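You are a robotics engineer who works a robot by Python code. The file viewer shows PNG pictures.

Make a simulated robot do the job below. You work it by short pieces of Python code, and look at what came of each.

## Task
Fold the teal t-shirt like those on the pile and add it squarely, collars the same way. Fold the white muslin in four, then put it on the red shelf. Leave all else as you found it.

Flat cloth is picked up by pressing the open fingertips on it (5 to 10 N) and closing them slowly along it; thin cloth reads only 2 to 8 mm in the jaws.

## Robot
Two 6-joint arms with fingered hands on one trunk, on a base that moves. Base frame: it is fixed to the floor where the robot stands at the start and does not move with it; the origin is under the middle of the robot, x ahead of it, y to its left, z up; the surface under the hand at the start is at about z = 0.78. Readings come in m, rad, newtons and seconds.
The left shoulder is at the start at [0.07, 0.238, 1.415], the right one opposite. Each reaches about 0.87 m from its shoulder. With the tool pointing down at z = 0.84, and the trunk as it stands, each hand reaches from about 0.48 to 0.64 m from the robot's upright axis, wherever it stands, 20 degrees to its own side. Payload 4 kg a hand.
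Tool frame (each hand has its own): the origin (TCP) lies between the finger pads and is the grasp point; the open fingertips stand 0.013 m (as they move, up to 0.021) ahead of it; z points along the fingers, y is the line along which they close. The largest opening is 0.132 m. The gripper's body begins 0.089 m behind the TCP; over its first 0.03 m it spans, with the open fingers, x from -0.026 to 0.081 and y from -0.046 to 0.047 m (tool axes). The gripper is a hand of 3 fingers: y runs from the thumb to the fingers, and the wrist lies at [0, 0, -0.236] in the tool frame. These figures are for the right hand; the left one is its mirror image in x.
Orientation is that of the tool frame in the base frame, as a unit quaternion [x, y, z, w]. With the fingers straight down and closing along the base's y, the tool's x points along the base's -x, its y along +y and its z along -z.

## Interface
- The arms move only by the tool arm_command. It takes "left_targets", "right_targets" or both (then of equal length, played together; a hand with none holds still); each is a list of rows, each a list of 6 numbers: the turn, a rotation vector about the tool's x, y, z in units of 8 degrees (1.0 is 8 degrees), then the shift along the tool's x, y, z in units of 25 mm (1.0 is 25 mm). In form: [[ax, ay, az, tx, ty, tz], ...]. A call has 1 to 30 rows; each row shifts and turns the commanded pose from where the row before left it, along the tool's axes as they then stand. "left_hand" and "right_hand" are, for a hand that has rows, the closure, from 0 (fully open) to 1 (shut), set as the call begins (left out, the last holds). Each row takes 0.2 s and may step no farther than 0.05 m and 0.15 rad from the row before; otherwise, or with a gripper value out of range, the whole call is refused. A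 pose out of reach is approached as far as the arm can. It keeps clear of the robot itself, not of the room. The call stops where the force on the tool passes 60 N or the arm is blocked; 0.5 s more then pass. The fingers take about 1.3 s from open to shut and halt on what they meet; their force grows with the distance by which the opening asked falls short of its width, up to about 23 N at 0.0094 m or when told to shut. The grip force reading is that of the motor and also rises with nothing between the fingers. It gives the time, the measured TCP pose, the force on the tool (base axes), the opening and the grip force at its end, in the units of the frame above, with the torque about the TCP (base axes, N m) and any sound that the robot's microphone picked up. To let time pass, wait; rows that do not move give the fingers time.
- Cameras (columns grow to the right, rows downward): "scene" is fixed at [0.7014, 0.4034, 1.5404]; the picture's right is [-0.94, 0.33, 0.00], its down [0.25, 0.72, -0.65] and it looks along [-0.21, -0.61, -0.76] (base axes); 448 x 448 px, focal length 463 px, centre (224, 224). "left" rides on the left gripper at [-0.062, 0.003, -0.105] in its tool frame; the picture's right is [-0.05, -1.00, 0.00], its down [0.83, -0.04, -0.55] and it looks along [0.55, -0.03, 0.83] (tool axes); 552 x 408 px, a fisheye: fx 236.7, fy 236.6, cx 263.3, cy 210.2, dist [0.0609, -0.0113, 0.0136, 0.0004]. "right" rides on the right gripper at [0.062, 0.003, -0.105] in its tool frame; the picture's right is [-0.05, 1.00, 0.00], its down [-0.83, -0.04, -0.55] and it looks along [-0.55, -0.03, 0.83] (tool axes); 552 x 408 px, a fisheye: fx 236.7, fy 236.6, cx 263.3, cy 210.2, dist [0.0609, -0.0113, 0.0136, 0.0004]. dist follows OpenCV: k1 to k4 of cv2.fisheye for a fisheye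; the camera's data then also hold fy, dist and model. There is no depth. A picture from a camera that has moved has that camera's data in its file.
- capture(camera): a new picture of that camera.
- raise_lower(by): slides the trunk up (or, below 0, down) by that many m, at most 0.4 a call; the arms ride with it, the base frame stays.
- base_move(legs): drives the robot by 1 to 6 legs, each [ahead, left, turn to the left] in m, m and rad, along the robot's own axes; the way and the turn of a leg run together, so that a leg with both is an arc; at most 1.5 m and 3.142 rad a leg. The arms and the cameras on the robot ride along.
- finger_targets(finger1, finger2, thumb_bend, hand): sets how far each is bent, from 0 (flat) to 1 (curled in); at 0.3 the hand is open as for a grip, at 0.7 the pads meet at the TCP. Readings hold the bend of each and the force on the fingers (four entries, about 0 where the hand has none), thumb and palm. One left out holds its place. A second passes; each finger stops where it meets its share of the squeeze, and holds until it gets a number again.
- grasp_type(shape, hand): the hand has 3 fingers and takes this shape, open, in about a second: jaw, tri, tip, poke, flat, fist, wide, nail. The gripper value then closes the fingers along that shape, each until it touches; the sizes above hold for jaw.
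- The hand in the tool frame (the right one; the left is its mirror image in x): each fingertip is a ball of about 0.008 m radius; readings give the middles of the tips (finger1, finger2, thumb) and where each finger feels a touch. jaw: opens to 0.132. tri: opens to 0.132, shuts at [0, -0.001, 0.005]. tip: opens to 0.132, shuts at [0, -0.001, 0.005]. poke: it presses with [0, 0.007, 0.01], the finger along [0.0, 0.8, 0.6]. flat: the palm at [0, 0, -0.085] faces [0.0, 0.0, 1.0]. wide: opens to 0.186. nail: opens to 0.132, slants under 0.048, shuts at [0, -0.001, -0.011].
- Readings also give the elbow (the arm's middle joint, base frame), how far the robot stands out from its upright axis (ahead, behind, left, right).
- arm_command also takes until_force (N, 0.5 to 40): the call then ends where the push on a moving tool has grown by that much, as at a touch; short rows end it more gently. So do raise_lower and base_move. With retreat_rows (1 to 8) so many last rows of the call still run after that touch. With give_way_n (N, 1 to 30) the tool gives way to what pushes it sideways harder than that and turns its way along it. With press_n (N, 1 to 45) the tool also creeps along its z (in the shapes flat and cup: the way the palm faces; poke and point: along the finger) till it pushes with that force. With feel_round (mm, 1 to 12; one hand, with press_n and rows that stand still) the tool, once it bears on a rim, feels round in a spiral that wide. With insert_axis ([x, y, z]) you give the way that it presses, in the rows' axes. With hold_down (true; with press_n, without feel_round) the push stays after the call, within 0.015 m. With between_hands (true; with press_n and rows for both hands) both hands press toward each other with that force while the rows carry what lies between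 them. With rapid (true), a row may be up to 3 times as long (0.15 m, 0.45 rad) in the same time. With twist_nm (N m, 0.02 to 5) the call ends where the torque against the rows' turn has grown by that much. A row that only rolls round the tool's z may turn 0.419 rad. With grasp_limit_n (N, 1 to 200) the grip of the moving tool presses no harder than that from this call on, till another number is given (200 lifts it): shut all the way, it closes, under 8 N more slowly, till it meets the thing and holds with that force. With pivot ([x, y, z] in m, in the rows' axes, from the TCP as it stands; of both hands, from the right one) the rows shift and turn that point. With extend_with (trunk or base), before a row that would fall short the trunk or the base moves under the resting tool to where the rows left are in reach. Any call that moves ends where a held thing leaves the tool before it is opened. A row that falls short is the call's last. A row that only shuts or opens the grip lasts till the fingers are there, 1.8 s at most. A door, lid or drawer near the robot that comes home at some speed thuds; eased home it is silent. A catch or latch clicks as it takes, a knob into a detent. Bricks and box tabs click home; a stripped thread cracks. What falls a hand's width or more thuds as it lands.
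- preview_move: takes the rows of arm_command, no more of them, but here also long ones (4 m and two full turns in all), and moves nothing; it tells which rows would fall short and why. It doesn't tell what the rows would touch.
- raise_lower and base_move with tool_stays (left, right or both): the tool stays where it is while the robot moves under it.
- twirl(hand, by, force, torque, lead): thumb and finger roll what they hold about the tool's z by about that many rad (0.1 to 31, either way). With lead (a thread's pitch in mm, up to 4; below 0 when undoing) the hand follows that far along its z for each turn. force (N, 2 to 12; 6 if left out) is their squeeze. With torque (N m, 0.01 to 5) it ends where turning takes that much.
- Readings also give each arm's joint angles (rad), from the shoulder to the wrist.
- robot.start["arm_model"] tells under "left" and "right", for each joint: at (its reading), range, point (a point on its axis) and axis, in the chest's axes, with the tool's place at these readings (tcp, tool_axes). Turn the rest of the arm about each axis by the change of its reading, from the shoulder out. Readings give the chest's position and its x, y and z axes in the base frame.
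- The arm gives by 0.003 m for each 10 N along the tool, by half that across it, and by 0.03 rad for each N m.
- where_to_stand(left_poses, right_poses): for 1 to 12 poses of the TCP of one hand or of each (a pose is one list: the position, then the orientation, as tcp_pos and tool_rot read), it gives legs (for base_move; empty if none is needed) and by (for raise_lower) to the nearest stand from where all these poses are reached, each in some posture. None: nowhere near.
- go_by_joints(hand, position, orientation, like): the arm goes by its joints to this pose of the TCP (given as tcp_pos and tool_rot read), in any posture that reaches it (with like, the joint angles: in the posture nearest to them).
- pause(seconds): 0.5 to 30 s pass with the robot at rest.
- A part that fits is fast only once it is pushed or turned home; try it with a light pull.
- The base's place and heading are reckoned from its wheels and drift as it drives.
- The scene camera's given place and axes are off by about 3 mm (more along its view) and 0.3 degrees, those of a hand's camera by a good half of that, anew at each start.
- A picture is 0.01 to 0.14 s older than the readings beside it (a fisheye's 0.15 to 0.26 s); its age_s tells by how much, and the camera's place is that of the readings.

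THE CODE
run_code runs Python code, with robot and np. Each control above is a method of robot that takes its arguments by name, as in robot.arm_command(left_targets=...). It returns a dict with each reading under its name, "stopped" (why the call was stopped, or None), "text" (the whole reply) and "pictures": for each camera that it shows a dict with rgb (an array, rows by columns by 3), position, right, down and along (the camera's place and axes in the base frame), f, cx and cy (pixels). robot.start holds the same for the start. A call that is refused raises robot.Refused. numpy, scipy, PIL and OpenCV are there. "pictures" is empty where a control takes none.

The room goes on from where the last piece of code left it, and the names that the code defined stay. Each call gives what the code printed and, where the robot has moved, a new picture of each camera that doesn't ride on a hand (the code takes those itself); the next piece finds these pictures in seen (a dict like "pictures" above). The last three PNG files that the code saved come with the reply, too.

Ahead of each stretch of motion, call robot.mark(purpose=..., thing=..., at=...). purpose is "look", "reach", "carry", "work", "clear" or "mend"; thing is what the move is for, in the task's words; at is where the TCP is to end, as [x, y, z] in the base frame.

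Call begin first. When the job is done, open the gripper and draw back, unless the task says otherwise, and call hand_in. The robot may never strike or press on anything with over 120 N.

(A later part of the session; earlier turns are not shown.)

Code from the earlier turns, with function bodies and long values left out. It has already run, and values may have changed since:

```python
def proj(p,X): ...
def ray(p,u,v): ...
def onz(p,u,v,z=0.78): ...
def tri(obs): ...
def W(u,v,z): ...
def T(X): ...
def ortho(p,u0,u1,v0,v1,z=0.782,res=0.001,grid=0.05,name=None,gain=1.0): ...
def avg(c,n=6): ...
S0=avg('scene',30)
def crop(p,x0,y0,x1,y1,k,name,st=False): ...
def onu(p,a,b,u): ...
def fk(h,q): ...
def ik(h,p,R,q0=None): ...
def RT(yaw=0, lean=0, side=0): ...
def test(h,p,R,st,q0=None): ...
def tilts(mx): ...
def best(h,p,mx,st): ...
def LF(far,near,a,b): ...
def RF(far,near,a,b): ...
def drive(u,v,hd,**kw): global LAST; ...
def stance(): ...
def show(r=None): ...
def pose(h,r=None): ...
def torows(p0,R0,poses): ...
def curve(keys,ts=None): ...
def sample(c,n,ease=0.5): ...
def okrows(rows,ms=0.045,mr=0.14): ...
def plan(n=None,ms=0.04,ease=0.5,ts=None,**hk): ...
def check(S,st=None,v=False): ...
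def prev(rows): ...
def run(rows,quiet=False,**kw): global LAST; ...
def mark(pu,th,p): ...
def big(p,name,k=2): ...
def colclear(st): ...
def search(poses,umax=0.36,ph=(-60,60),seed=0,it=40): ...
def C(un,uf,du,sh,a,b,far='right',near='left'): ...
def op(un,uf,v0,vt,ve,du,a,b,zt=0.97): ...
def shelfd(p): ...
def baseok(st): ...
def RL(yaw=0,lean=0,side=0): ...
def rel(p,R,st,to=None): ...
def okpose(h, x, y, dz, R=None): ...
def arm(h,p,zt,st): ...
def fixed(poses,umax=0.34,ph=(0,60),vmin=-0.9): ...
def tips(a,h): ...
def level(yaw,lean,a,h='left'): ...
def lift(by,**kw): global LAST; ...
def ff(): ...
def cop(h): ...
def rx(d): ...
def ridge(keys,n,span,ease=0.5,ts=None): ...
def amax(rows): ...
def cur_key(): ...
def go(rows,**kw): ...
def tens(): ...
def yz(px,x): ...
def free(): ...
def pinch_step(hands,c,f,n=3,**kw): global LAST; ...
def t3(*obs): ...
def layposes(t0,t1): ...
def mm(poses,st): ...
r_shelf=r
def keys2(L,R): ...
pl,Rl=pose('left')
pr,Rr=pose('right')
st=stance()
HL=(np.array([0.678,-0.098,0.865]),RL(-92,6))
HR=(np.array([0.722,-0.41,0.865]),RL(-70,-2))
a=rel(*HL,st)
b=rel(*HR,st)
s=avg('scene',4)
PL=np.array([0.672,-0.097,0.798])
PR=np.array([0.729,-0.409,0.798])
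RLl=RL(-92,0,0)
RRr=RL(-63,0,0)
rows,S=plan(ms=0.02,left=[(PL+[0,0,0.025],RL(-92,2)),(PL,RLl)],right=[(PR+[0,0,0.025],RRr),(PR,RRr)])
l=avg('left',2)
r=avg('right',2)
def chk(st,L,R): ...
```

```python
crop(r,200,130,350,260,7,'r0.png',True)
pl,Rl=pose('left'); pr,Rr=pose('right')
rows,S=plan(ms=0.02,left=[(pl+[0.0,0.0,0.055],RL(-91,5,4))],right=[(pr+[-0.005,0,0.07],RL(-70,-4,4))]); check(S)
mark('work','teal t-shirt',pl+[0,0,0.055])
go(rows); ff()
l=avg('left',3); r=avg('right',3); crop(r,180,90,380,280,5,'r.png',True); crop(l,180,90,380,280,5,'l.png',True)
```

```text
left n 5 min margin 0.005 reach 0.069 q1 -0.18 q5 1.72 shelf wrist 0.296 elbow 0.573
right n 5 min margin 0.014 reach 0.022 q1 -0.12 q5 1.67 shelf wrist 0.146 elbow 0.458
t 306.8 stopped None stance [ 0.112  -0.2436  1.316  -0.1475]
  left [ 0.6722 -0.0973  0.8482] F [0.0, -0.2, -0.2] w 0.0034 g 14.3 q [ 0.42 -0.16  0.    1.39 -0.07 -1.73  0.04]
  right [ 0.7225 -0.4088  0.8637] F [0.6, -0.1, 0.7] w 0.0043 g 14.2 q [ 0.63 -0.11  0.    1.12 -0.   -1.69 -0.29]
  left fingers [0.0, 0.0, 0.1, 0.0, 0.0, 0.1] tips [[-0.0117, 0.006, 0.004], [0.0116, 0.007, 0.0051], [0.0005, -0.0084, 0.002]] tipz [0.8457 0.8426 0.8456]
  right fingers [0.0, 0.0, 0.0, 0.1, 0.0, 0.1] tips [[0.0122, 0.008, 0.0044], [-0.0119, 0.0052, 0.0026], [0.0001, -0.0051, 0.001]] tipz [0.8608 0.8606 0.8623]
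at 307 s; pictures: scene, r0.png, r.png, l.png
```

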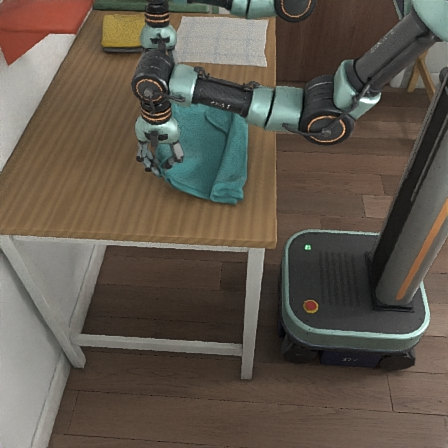

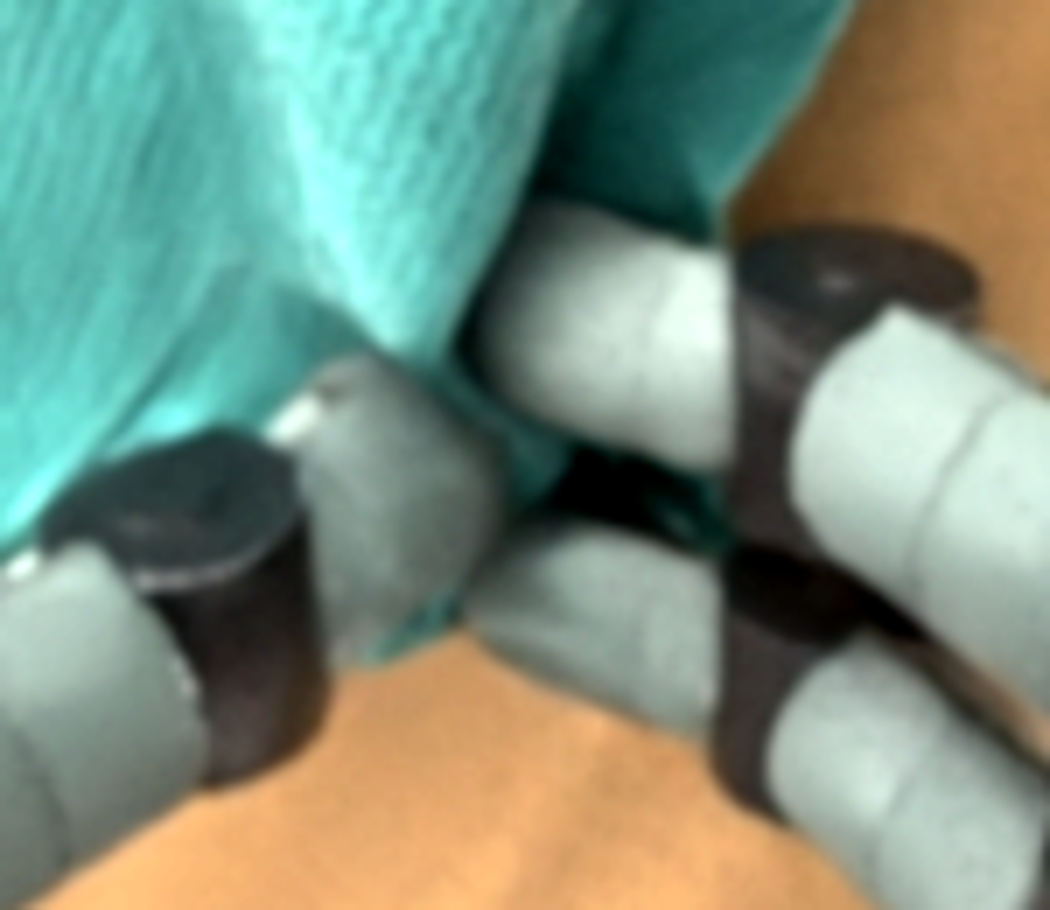

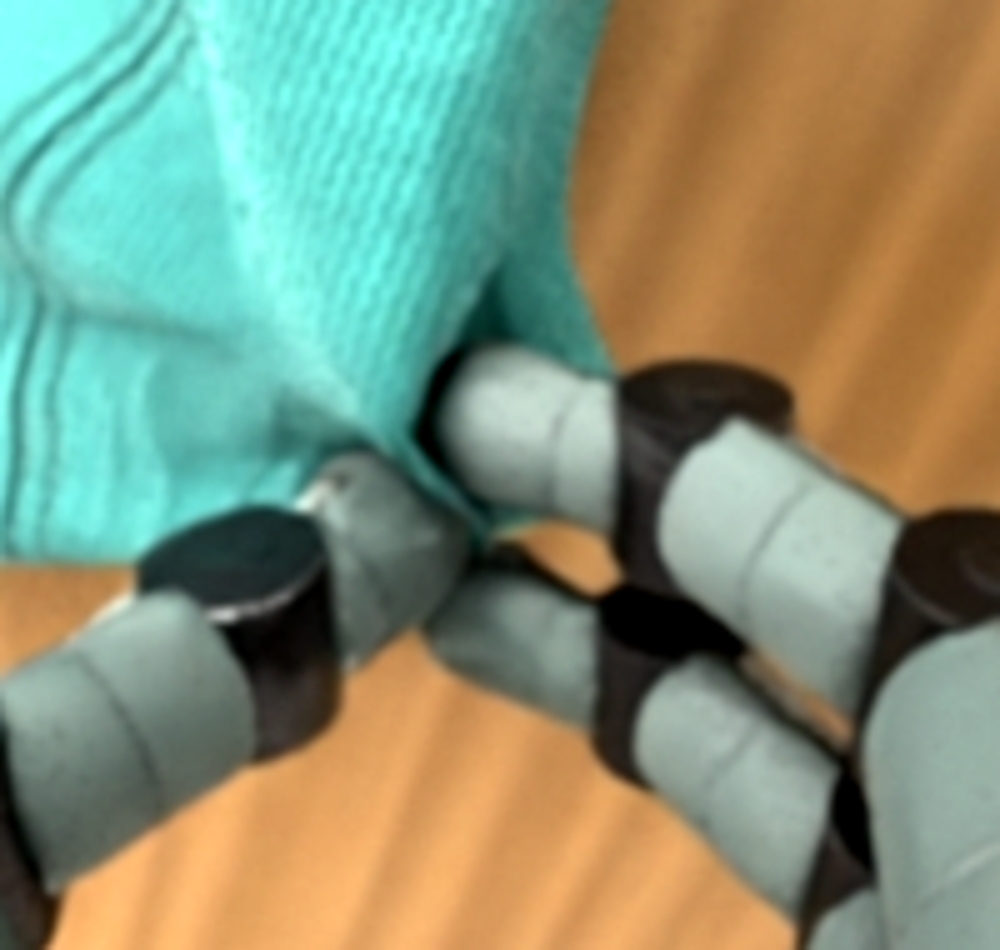

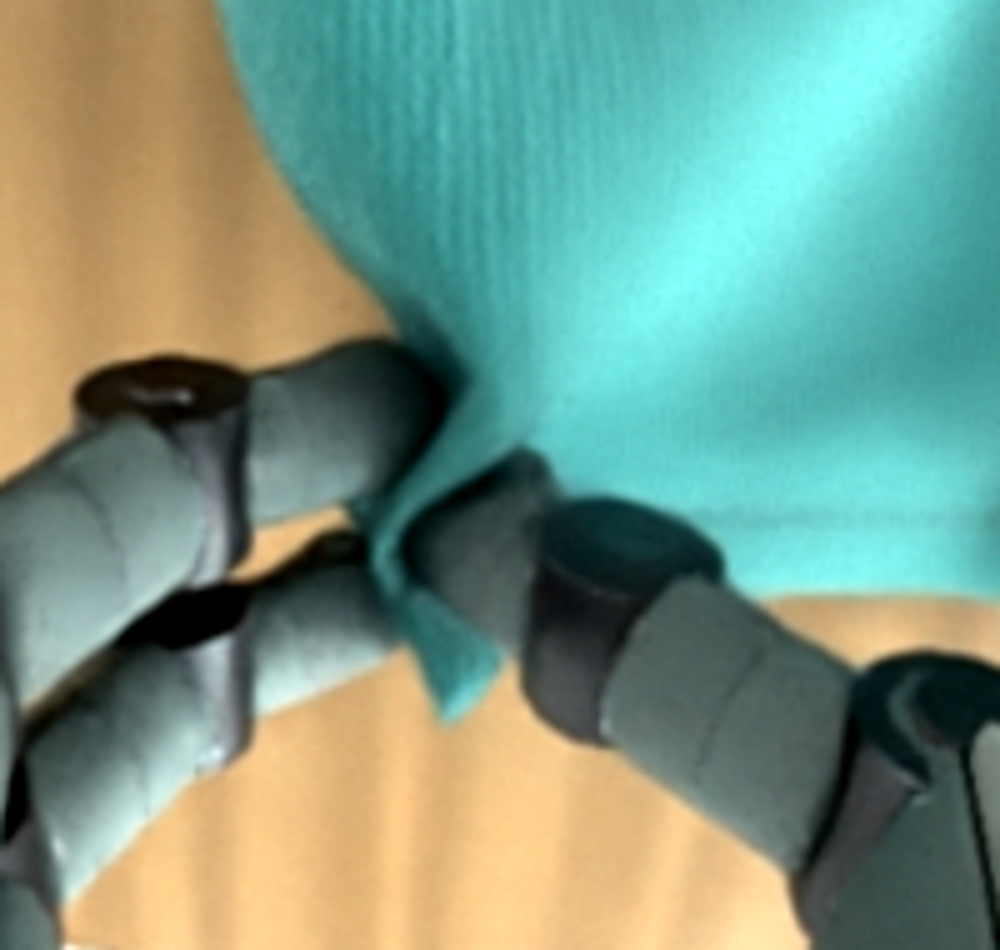

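```python
print('rack foot',np.round(T(onz(s,433,152,0.0)),2),np.round(T(onz(s,411,90,0.0)),2))
Lk=[[0.695,-0.093,0.93,10,18],[0.71,-0.089,1.005,15,32]]
Rk=[[0.722,-0.403,0.95,-9,18,10],[0.72,-0.399,1.035,-14,32,0]]
rows,S=plan(ms=0.025,ts=[0,0.5,1],**keys2(Lk,Rk)); check(S)
print([round(float(np.linalg.norm(a[0]-b[0])),3) for a,b in zip(S['left'],S['right'])])
mark('work','teal t-shirt',(0.33,-0.12,1.005))
go(rows)
r=avg('right',2); big(r,'r.png'); l=avg('left',2); big(l,'l.png')
```

```text
rack foot [-0.45 -1.21  0.  ] [-0.45 -1.75  0.  ]
left n 9 min margin 0.005 reach 0.113 q1 -0.17 q5 1.73 shelf wrist 0.327 elbow 0.590
right n 9 min margin 0.013 reach 0.072 q1 -0.13 q5 1.76 shelf wrist 0.178 elbow 0.483
[0.315, 0.314, 0.313, 0.312, 0.312, 0.311, 0.311, 0.311, 0.312]
t 309.6 stopped None stance [ 0.112  -0.2436  1.3161 -0.1475]
  left [ 0.7093 -0.0889  1.0047] F [0.0, 0.3, -0.4] w 0.0028 g 14.0 q [ 0.34 -0.12  0.    1.91  0.11 -1.68  0.12]
  right [ 0.721  -0.3985  1.0354] F [1.0, -0.9, 0.1] w 0.0031 g 13.5 q [ 0.43 -0.16  0.    1.89  0.05 -1.75  0.12]
at 310 s; pictures: scene, r.png, l.png
```

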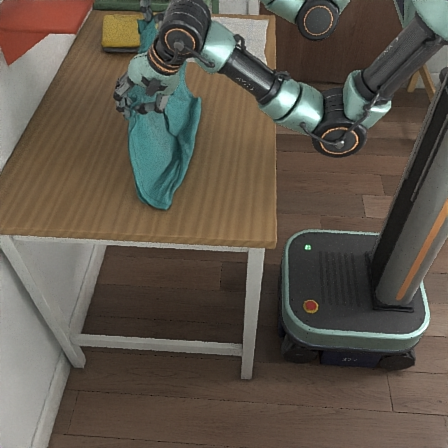

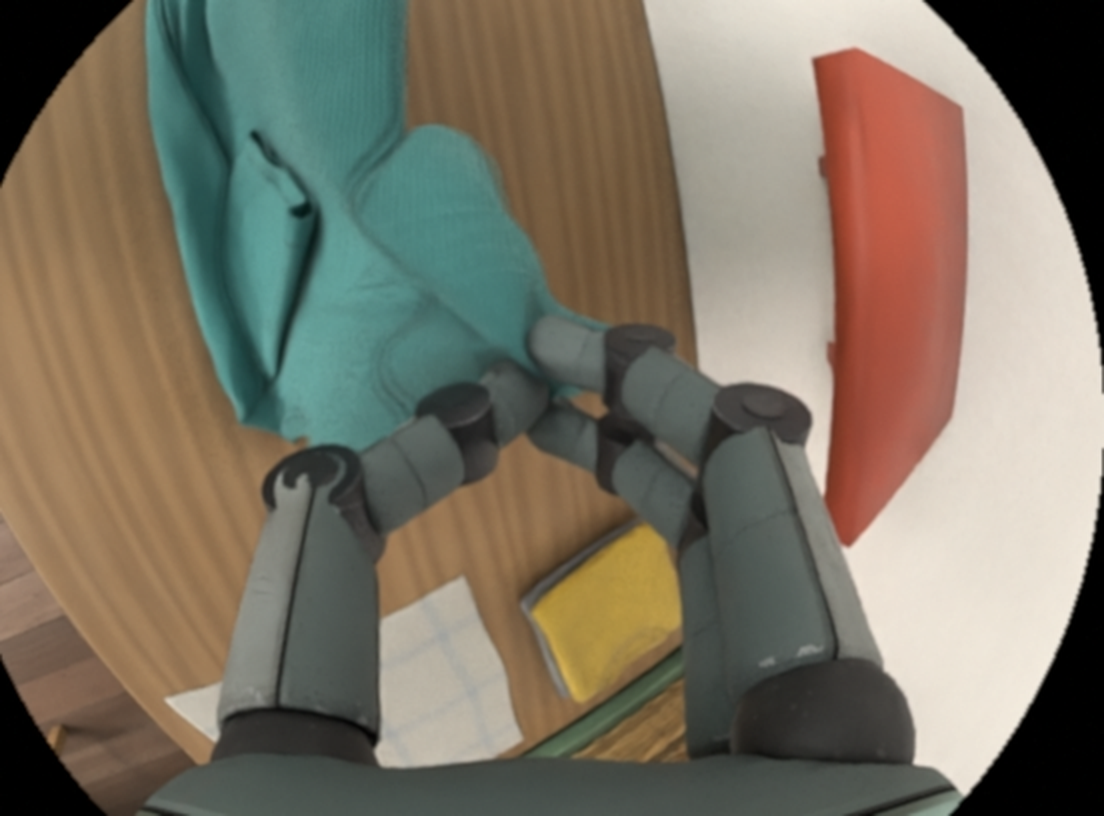

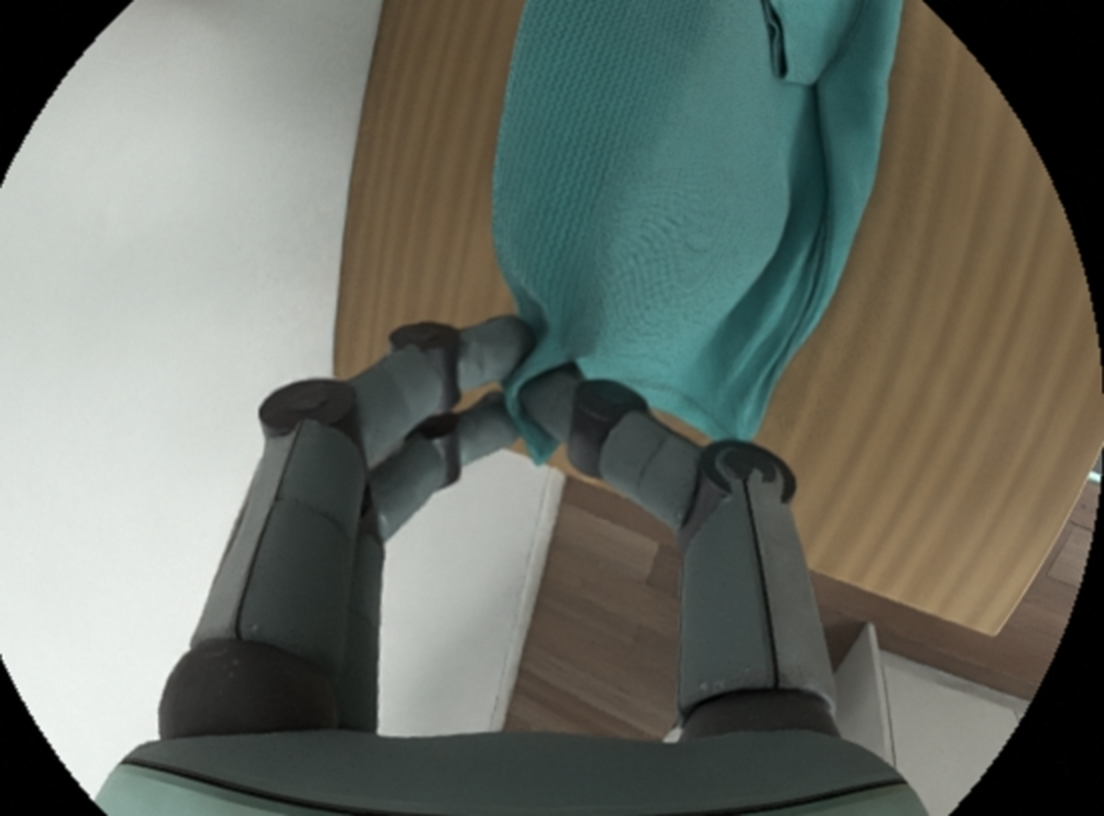

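```python
r_shelf2=r
drive(-0.25,-0.275,0)
r=avg('right',2); big(r,'r.png'); l=avg('left',2); big(l,'l.png'); s=avg('scene',3); big(s,'s.png')
```

```text
t 313.2 stopped None stance [-0.2448 -0.2829  1.3161  0.4828]
  left [ 0.3527 -0.1194  1.0043] F [0.1, 0.1, -0.2] w 0.0028 g 14.0 q [ 0.34 -0.12  0.    1.91  0.11 -1.68  0.12]
  right [ 0.3679 -0.4282  1.0348] F [0.6, -0.5, 0.4] w 0.0028 g 14.5 q [ 0.43 -0.16  0.    1.89  0.05 -1.75  0.12]
at 314 s; pictures: scene, r.png, l.png, s.png
```

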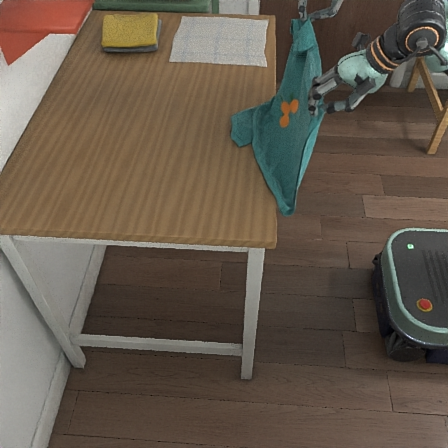

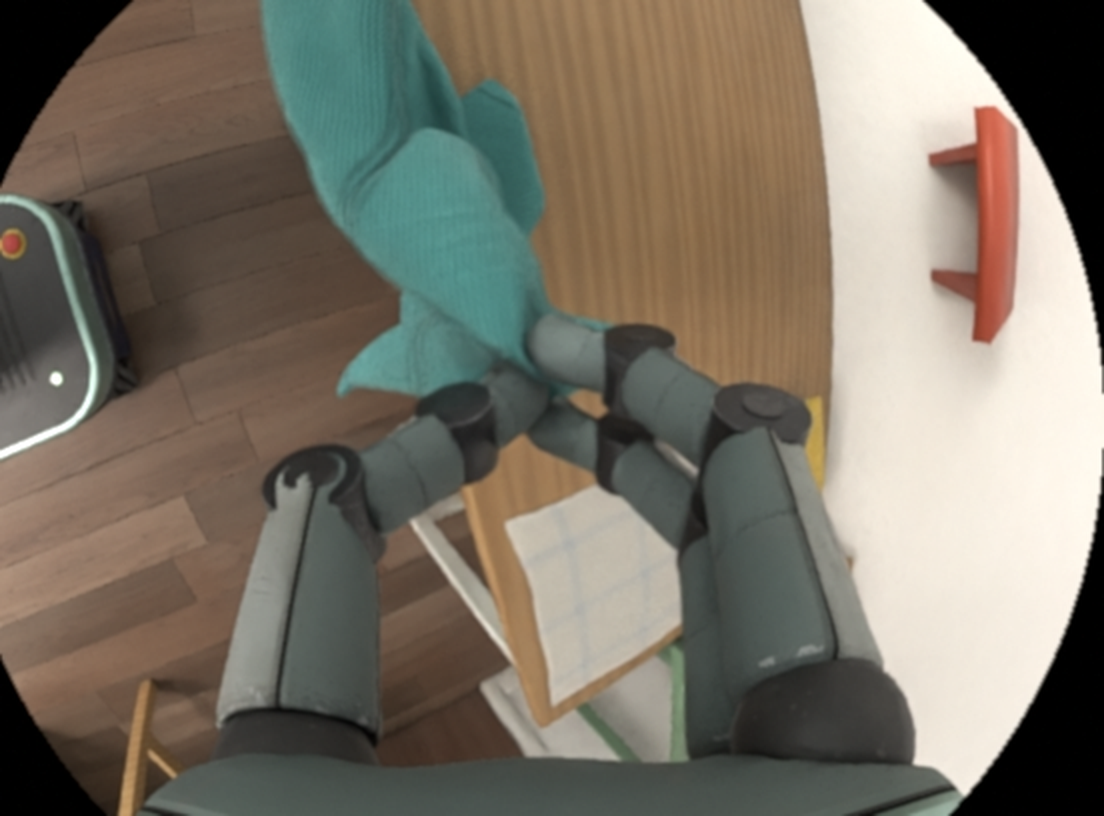

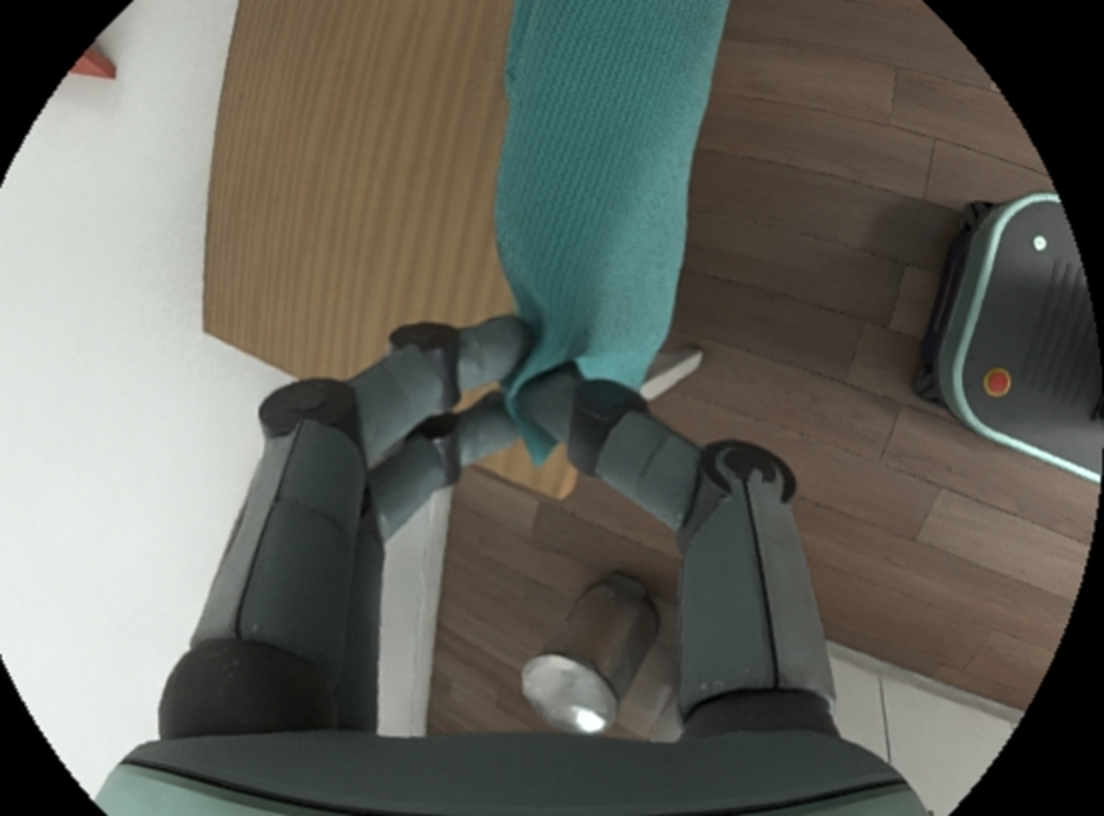

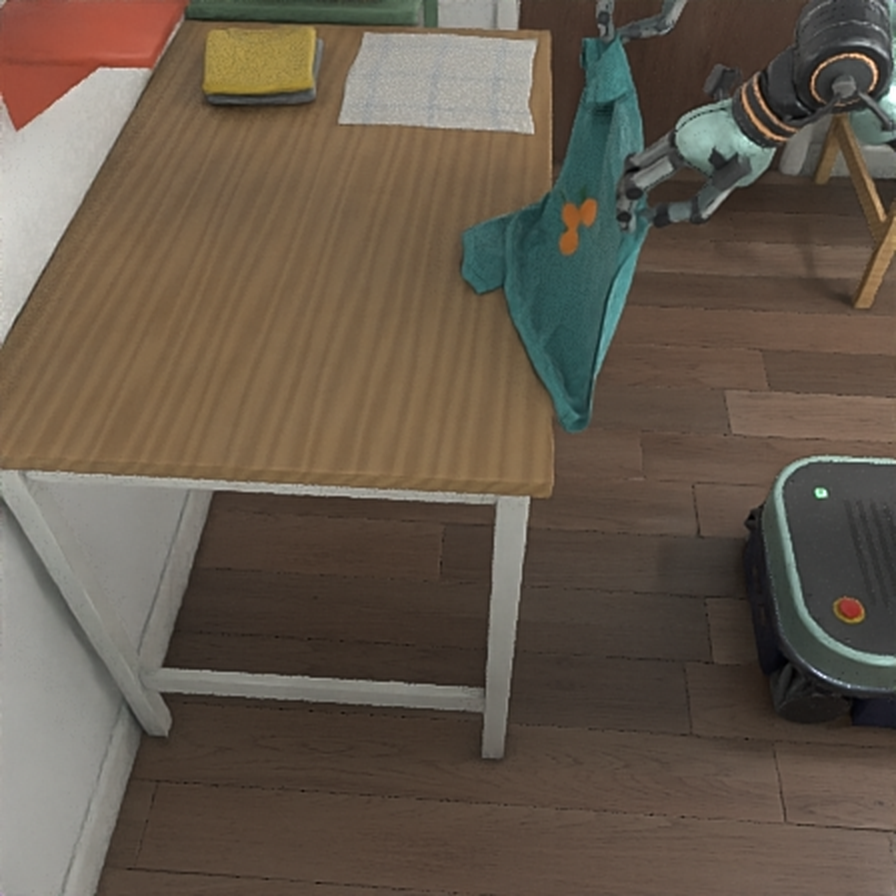

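```python
pl,Rl=pose('left'); pr,Rr=pose('right')
Lk=[[0.315,-0.123,0.96,15,30],[0.33,-0.123,0.875,12,28]]
Rk=[[0.325,-0.433,0.985,-14,30],[0.345,-0.433,0.89,-11,28]]
rows,S=plan(ms=0.02,ts=[0,0.45,1],**keys2(Lk,Rk)); check(S)
go(rows)
r=avg('right',2); big(r,'r.png'); l=avg('left',2); big(l,'l.png'); s=avg('scene',3); crop(s,220,20,380,260,4,'s.png')
```

```text
left n 11 min margin 0.009 reach 0.173 q1 -0.13 q5 1.67 shelf wrist 0.693 elbow 0.947
right n 11 min margin 0.005 reach 0.170 q1 -0.15 q5 1.74 shelf wrist 0.639 elbow 0.892
t 316.5 stopped None stance [-0.2448 -0.2829  1.3161  0.4828]
  left [ 0.3302 -0.123   0.8752] F [-0.3, 0.0, -0.4] w 0.0028 g 14.0 q [ 0.17 -0.13  0.    1.73  0.07 -1.4   0.04]
  right [ 0.3456 -0.4328  0.8903] F [0.8, -0.8, 0.7] w 0.0022 g 14.1 q [ 0.22 -0.14  0.    1.72  0.03 -1.44  0.05]
at 318 s; pictures: scene, r.png, l.png, s.png
```

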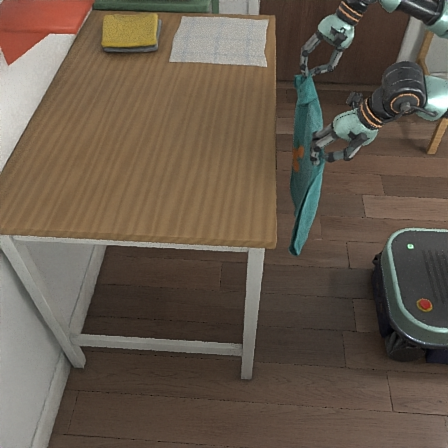

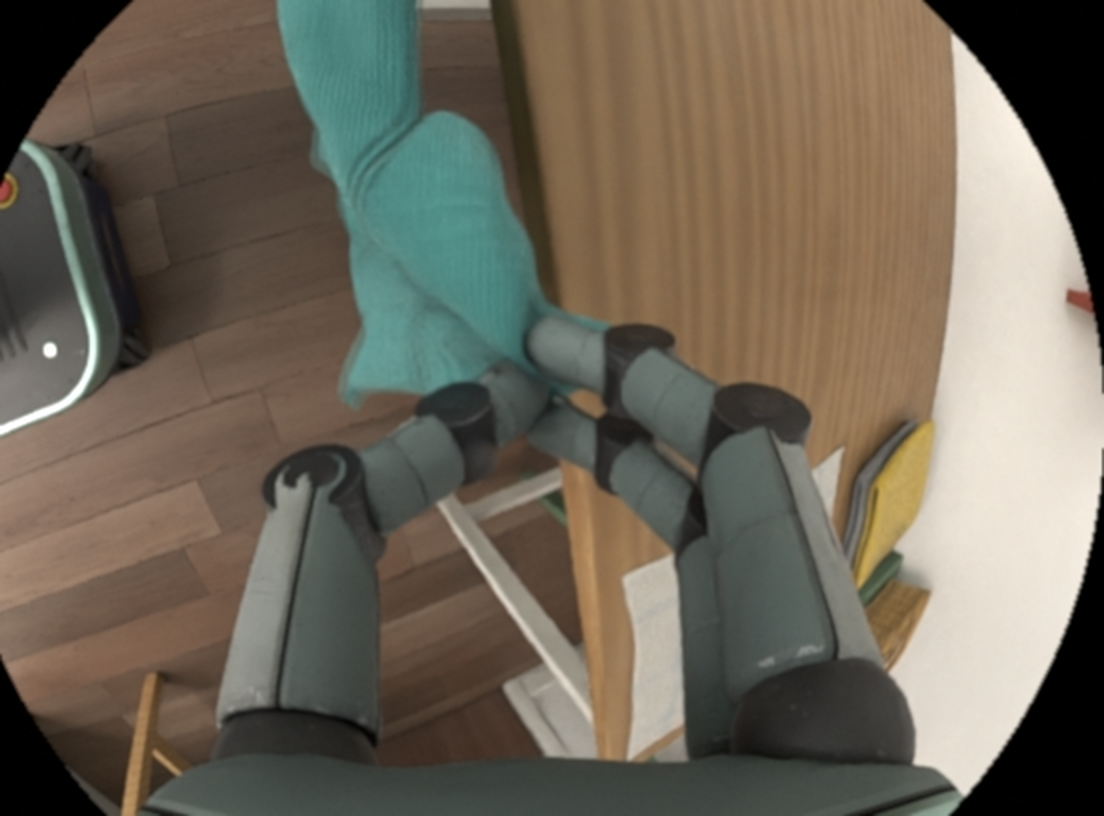

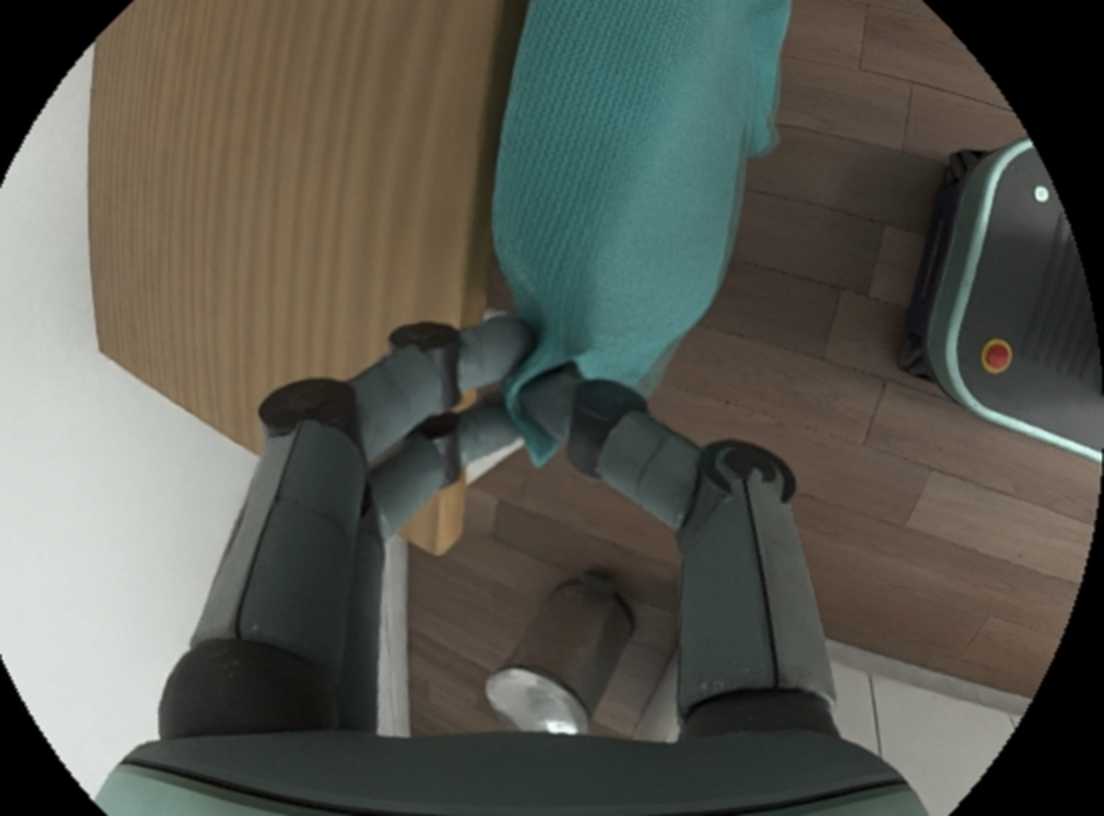

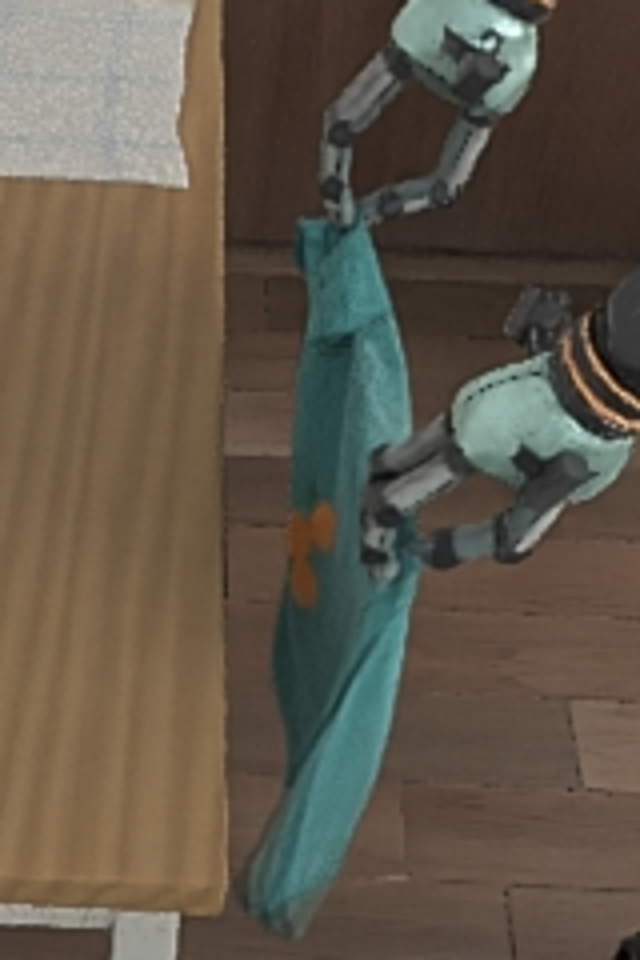

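```python
mark('work','teal t-shirt',(0.785,-0.12,0.875))
drive(0.21,-0.28,0.3)
r=avg('right',2); big(r,'r.png'); l=avg('left',2); big(l,'l.png'); s=avg('scene',4); ortho(s,0.36,0.92,-0.62,0.0,z=0.785,res=0.0007,name='os.png',gain=1.4)
```

```text
t 321.8 stopped None stance [ 0.2038 -0.2783  1.3161 -0.1475]
  left [ 0.7744 -0.1315  0.8754] F [0.0, 0.4, -0.3] w 0.0028 g 14.2 q [ 0.16 -0.13  0.    1.73  0.07 -1.4   0.04]
  right [ 0.7853 -0.4418  0.8905] F [0.9, -0.6, 0.6] w 0.0022 g 13.8 q [ 0.21 -0.14  0.    1.72  0.03 -1.44  0.05]
at 323 s; pictures: scene, r.png, l.png, os.png
```

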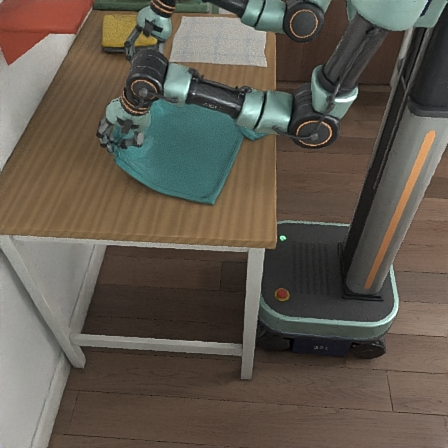

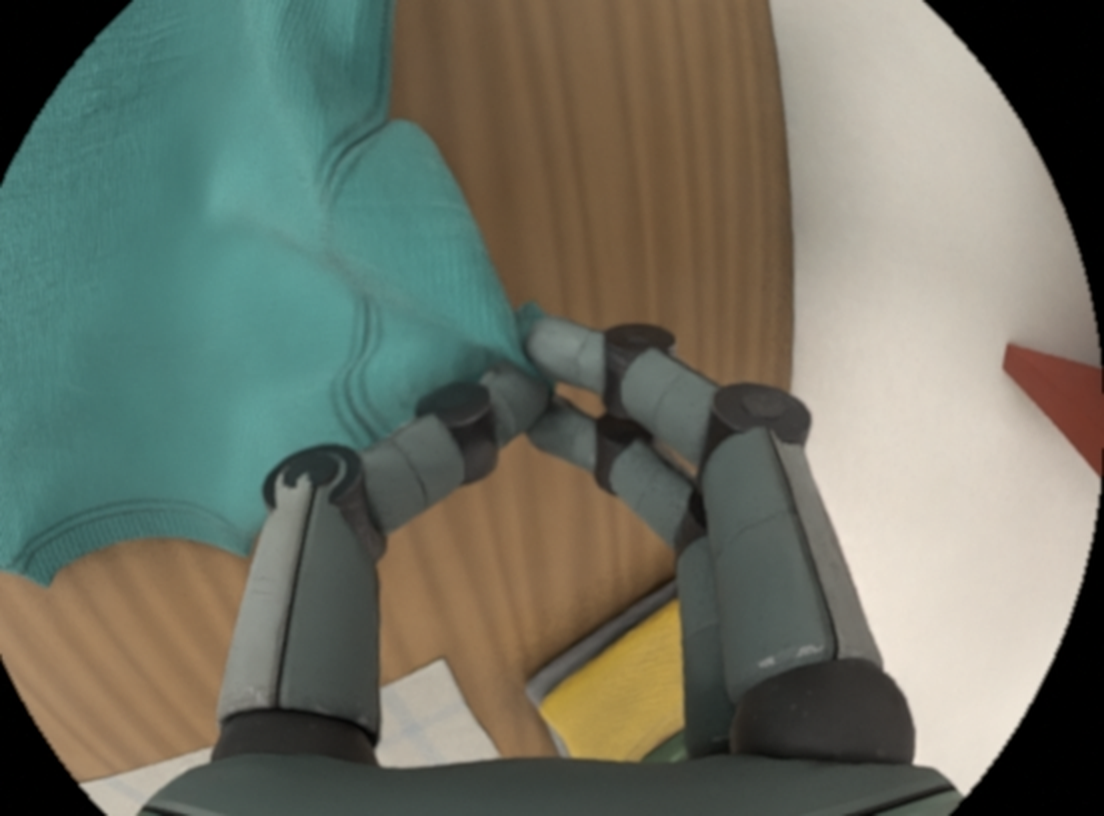

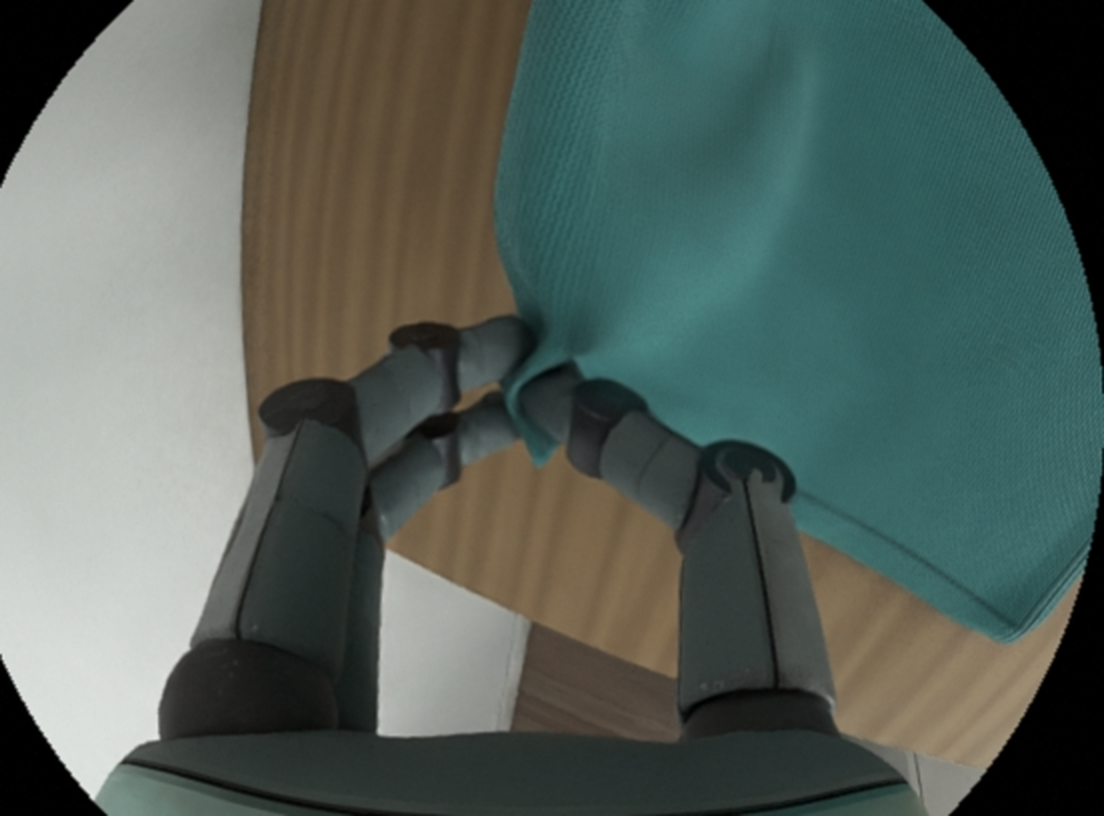

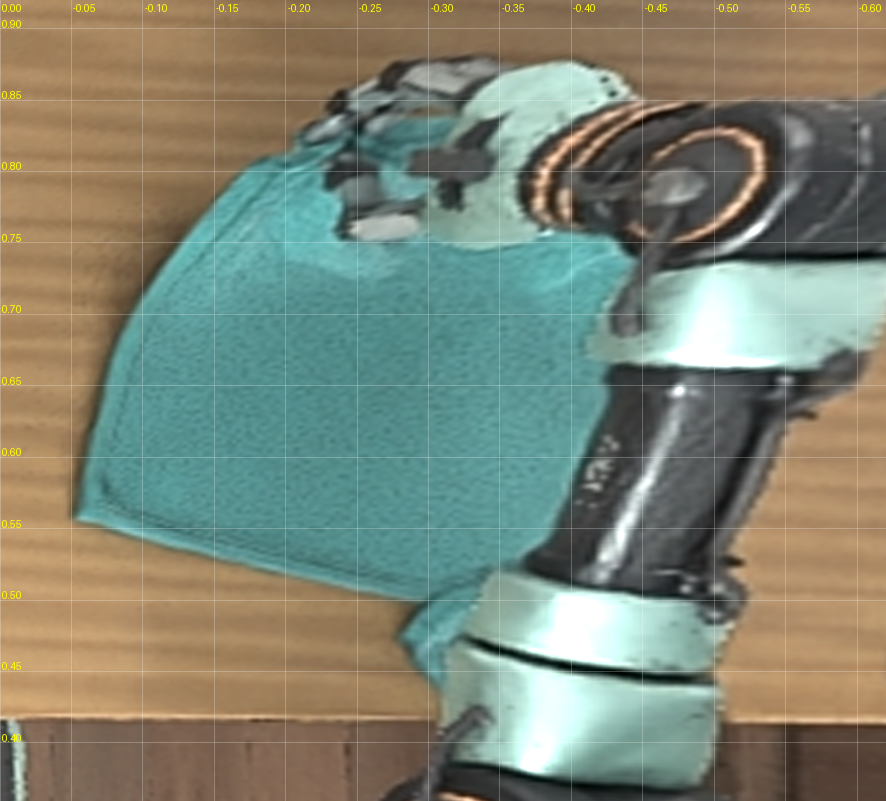

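```python
X=t3((r_shelf2,962/2,107/2),(r_shelf,702/2,78/2))
crop(S0,0,0,110,80,9,'s.png'); crop(r_shelf2,380,10,500,290,4,'r.png')
for (a,b) in [(813,58),(855,47),(850,547),(825,510),(953,415)]:
    print((a,b),[np.round(T(onu(r_shelf2,a/2,b/2,u)),3).tolist() for u in (0.86,0.88,1.065)])
```

```text
[ 1.0693 -0.2965  1.0639] [0.0005 0.0005]
(813, 58) [[0.91, 0.057, 1.05], [0.926, 0.07, 1.041], [1.075, 0.193, 0.956]]
(855, 47) [[0.91, 0.057, 1.067], [0.926, 0.07, 1.06], [1.075, 0.193, 0.992]]
(850, 547) [[0.994, -0.14, 1.068], [1.019, -0.147, 1.061], [1.248, -0.213, 0.994]]
(825, 510) [[0.988, -0.126, 1.052], [1.012, -0.132, 1.043], [1.235, -0.185, 0.959]]
(953, 415) [[0.963, -0.068, 1.103], [0.984, -0.067, 1.1], [1.184, -0.064, 1.066]]
at 323 s; pictures: s.png, r.png
```

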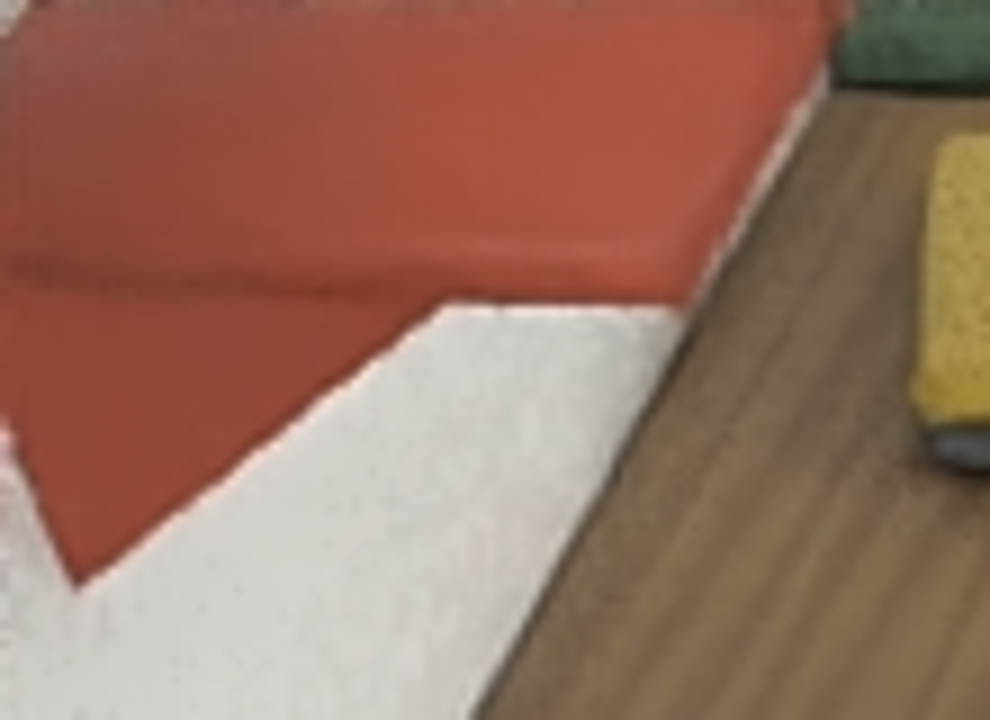

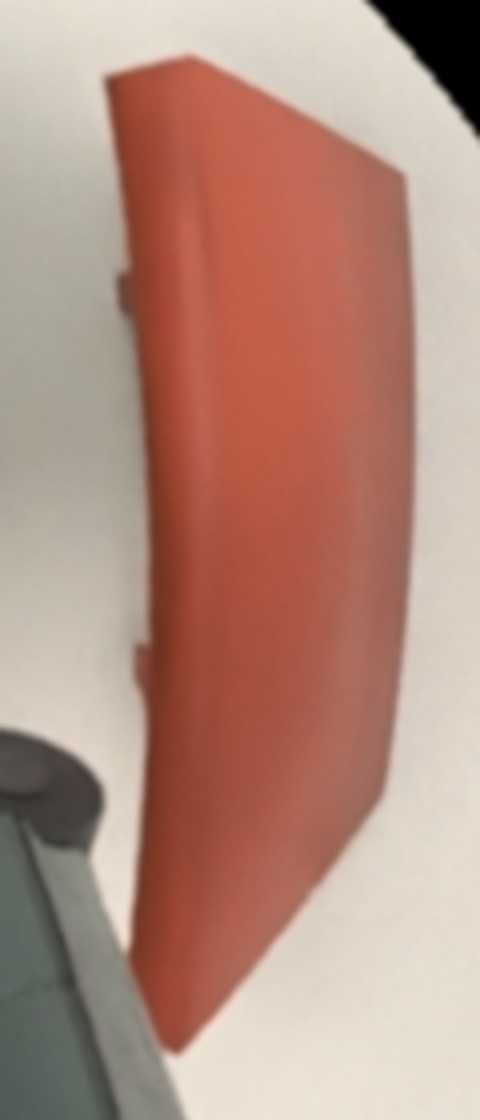

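```python
t3((S0,75.9,33.4),(r_shelf2,405.8,28.8))
for (a,b) in [(813,58),(855,47),(850,547),(825,510),(953,415)]:
    print((a,b),[np.round(onu(r_shelf2,a/2,b/2,u),3).tolist() for u in (0.86,0.87,0.88,1.067)])
```

```text
[ 0.8713 -0.2994  1.0434] [0.0005 0.0005]
(813, 58) [[0.86, -0.303, 1.05], [0.87, -0.3, 1.045], [0.88, -0.297, 1.041], [1.067, -0.242, 0.955]]
(855, 47) [[0.86, -0.303, 1.067], [0.87, -0.3, 1.064], [0.88, -0.297, 1.06], [1.067, -0.241, 0.991]]
(850, 547) [[0.86, -0.517, 1.068], [0.87, -0.525, 1.065], [0.88, -0.534, 1.061], [1.067, -0.686, 0.993]]
(825, 510) [[0.86, -0.502, 1.052], [0.87, -0.51, 1.047], [0.88, -0.517, 1.043], [1.067, -0.654, 0.959]]
(953, 415) [[0.86, -0.438, 1.103], [0.87, -0.442, 1.101], [0.88, -0.446, 1.1], [1.067, -0.522, 1.065]]
at 323 s; pictures: none, as the robot has not moved
```

```python
def shelfd(p):
    lo=np.array([0.868,-0.527,1.042]);hi=np.array([1.07,-0.295,1.066]); return np.linalg.norm(np.maximum(np.maximum(lo-p,p-hi),0))
rows,S=plan(ms=0.012,**keys2([[0.792,-0.128,0.858,10,25]],[[0.85,-0.433,0.88,-9,32]])); check(S)
mark('work','teal t-shirt',(0.85,-0.433,0.88))
go(rows)
r=avg('right',3); l=avg('left',3); s=avg('scene',4); ortho(s,0.36,0.92,-0.62,0.0,z=0.785,res=0.0007,name='os.png',gain=1.4)
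ortho(l,0.40,0.92,-0.40,0.0,z=0.784,res=0.0006,name='ol.png',gain=1.4);ortho(r,0.40,0.92,-0.62,-0.2,z=0.784,res=0.0006,name='or.png',gain=1.3)
```

```text
left n 8 min margin 0.005 reach 0.148 q1 -0.15 q5 1.39 shelf wrist 0.269 elbow 0.532
right n 8 min margin 0.014 reach 0.123 q1 -0.13 q5 1.42 shelf wrist 0.144 elbow 0.457
t 324.9 stopped None stance [ 0.2039 -0.2782  1.3161 -0.1475]
  left [ 0.792  -0.1282  0.8577] F [-0.3, 0.3, -0.6] w 0.0028 g 14.3 q [ 0.24 -0.12  0.    1.6   0.04 -1.4   0.04]
  right [ 0.8511 -0.4333  0.8803] F [0.6, -0.4, 0.7] w 0.0022 g 13.6 q [ 0.36 -0.15  0.    1.46 -0.01 -1.25  0.05]
at 325 s; pictures: scene, os.png, ol.png, or.png
```

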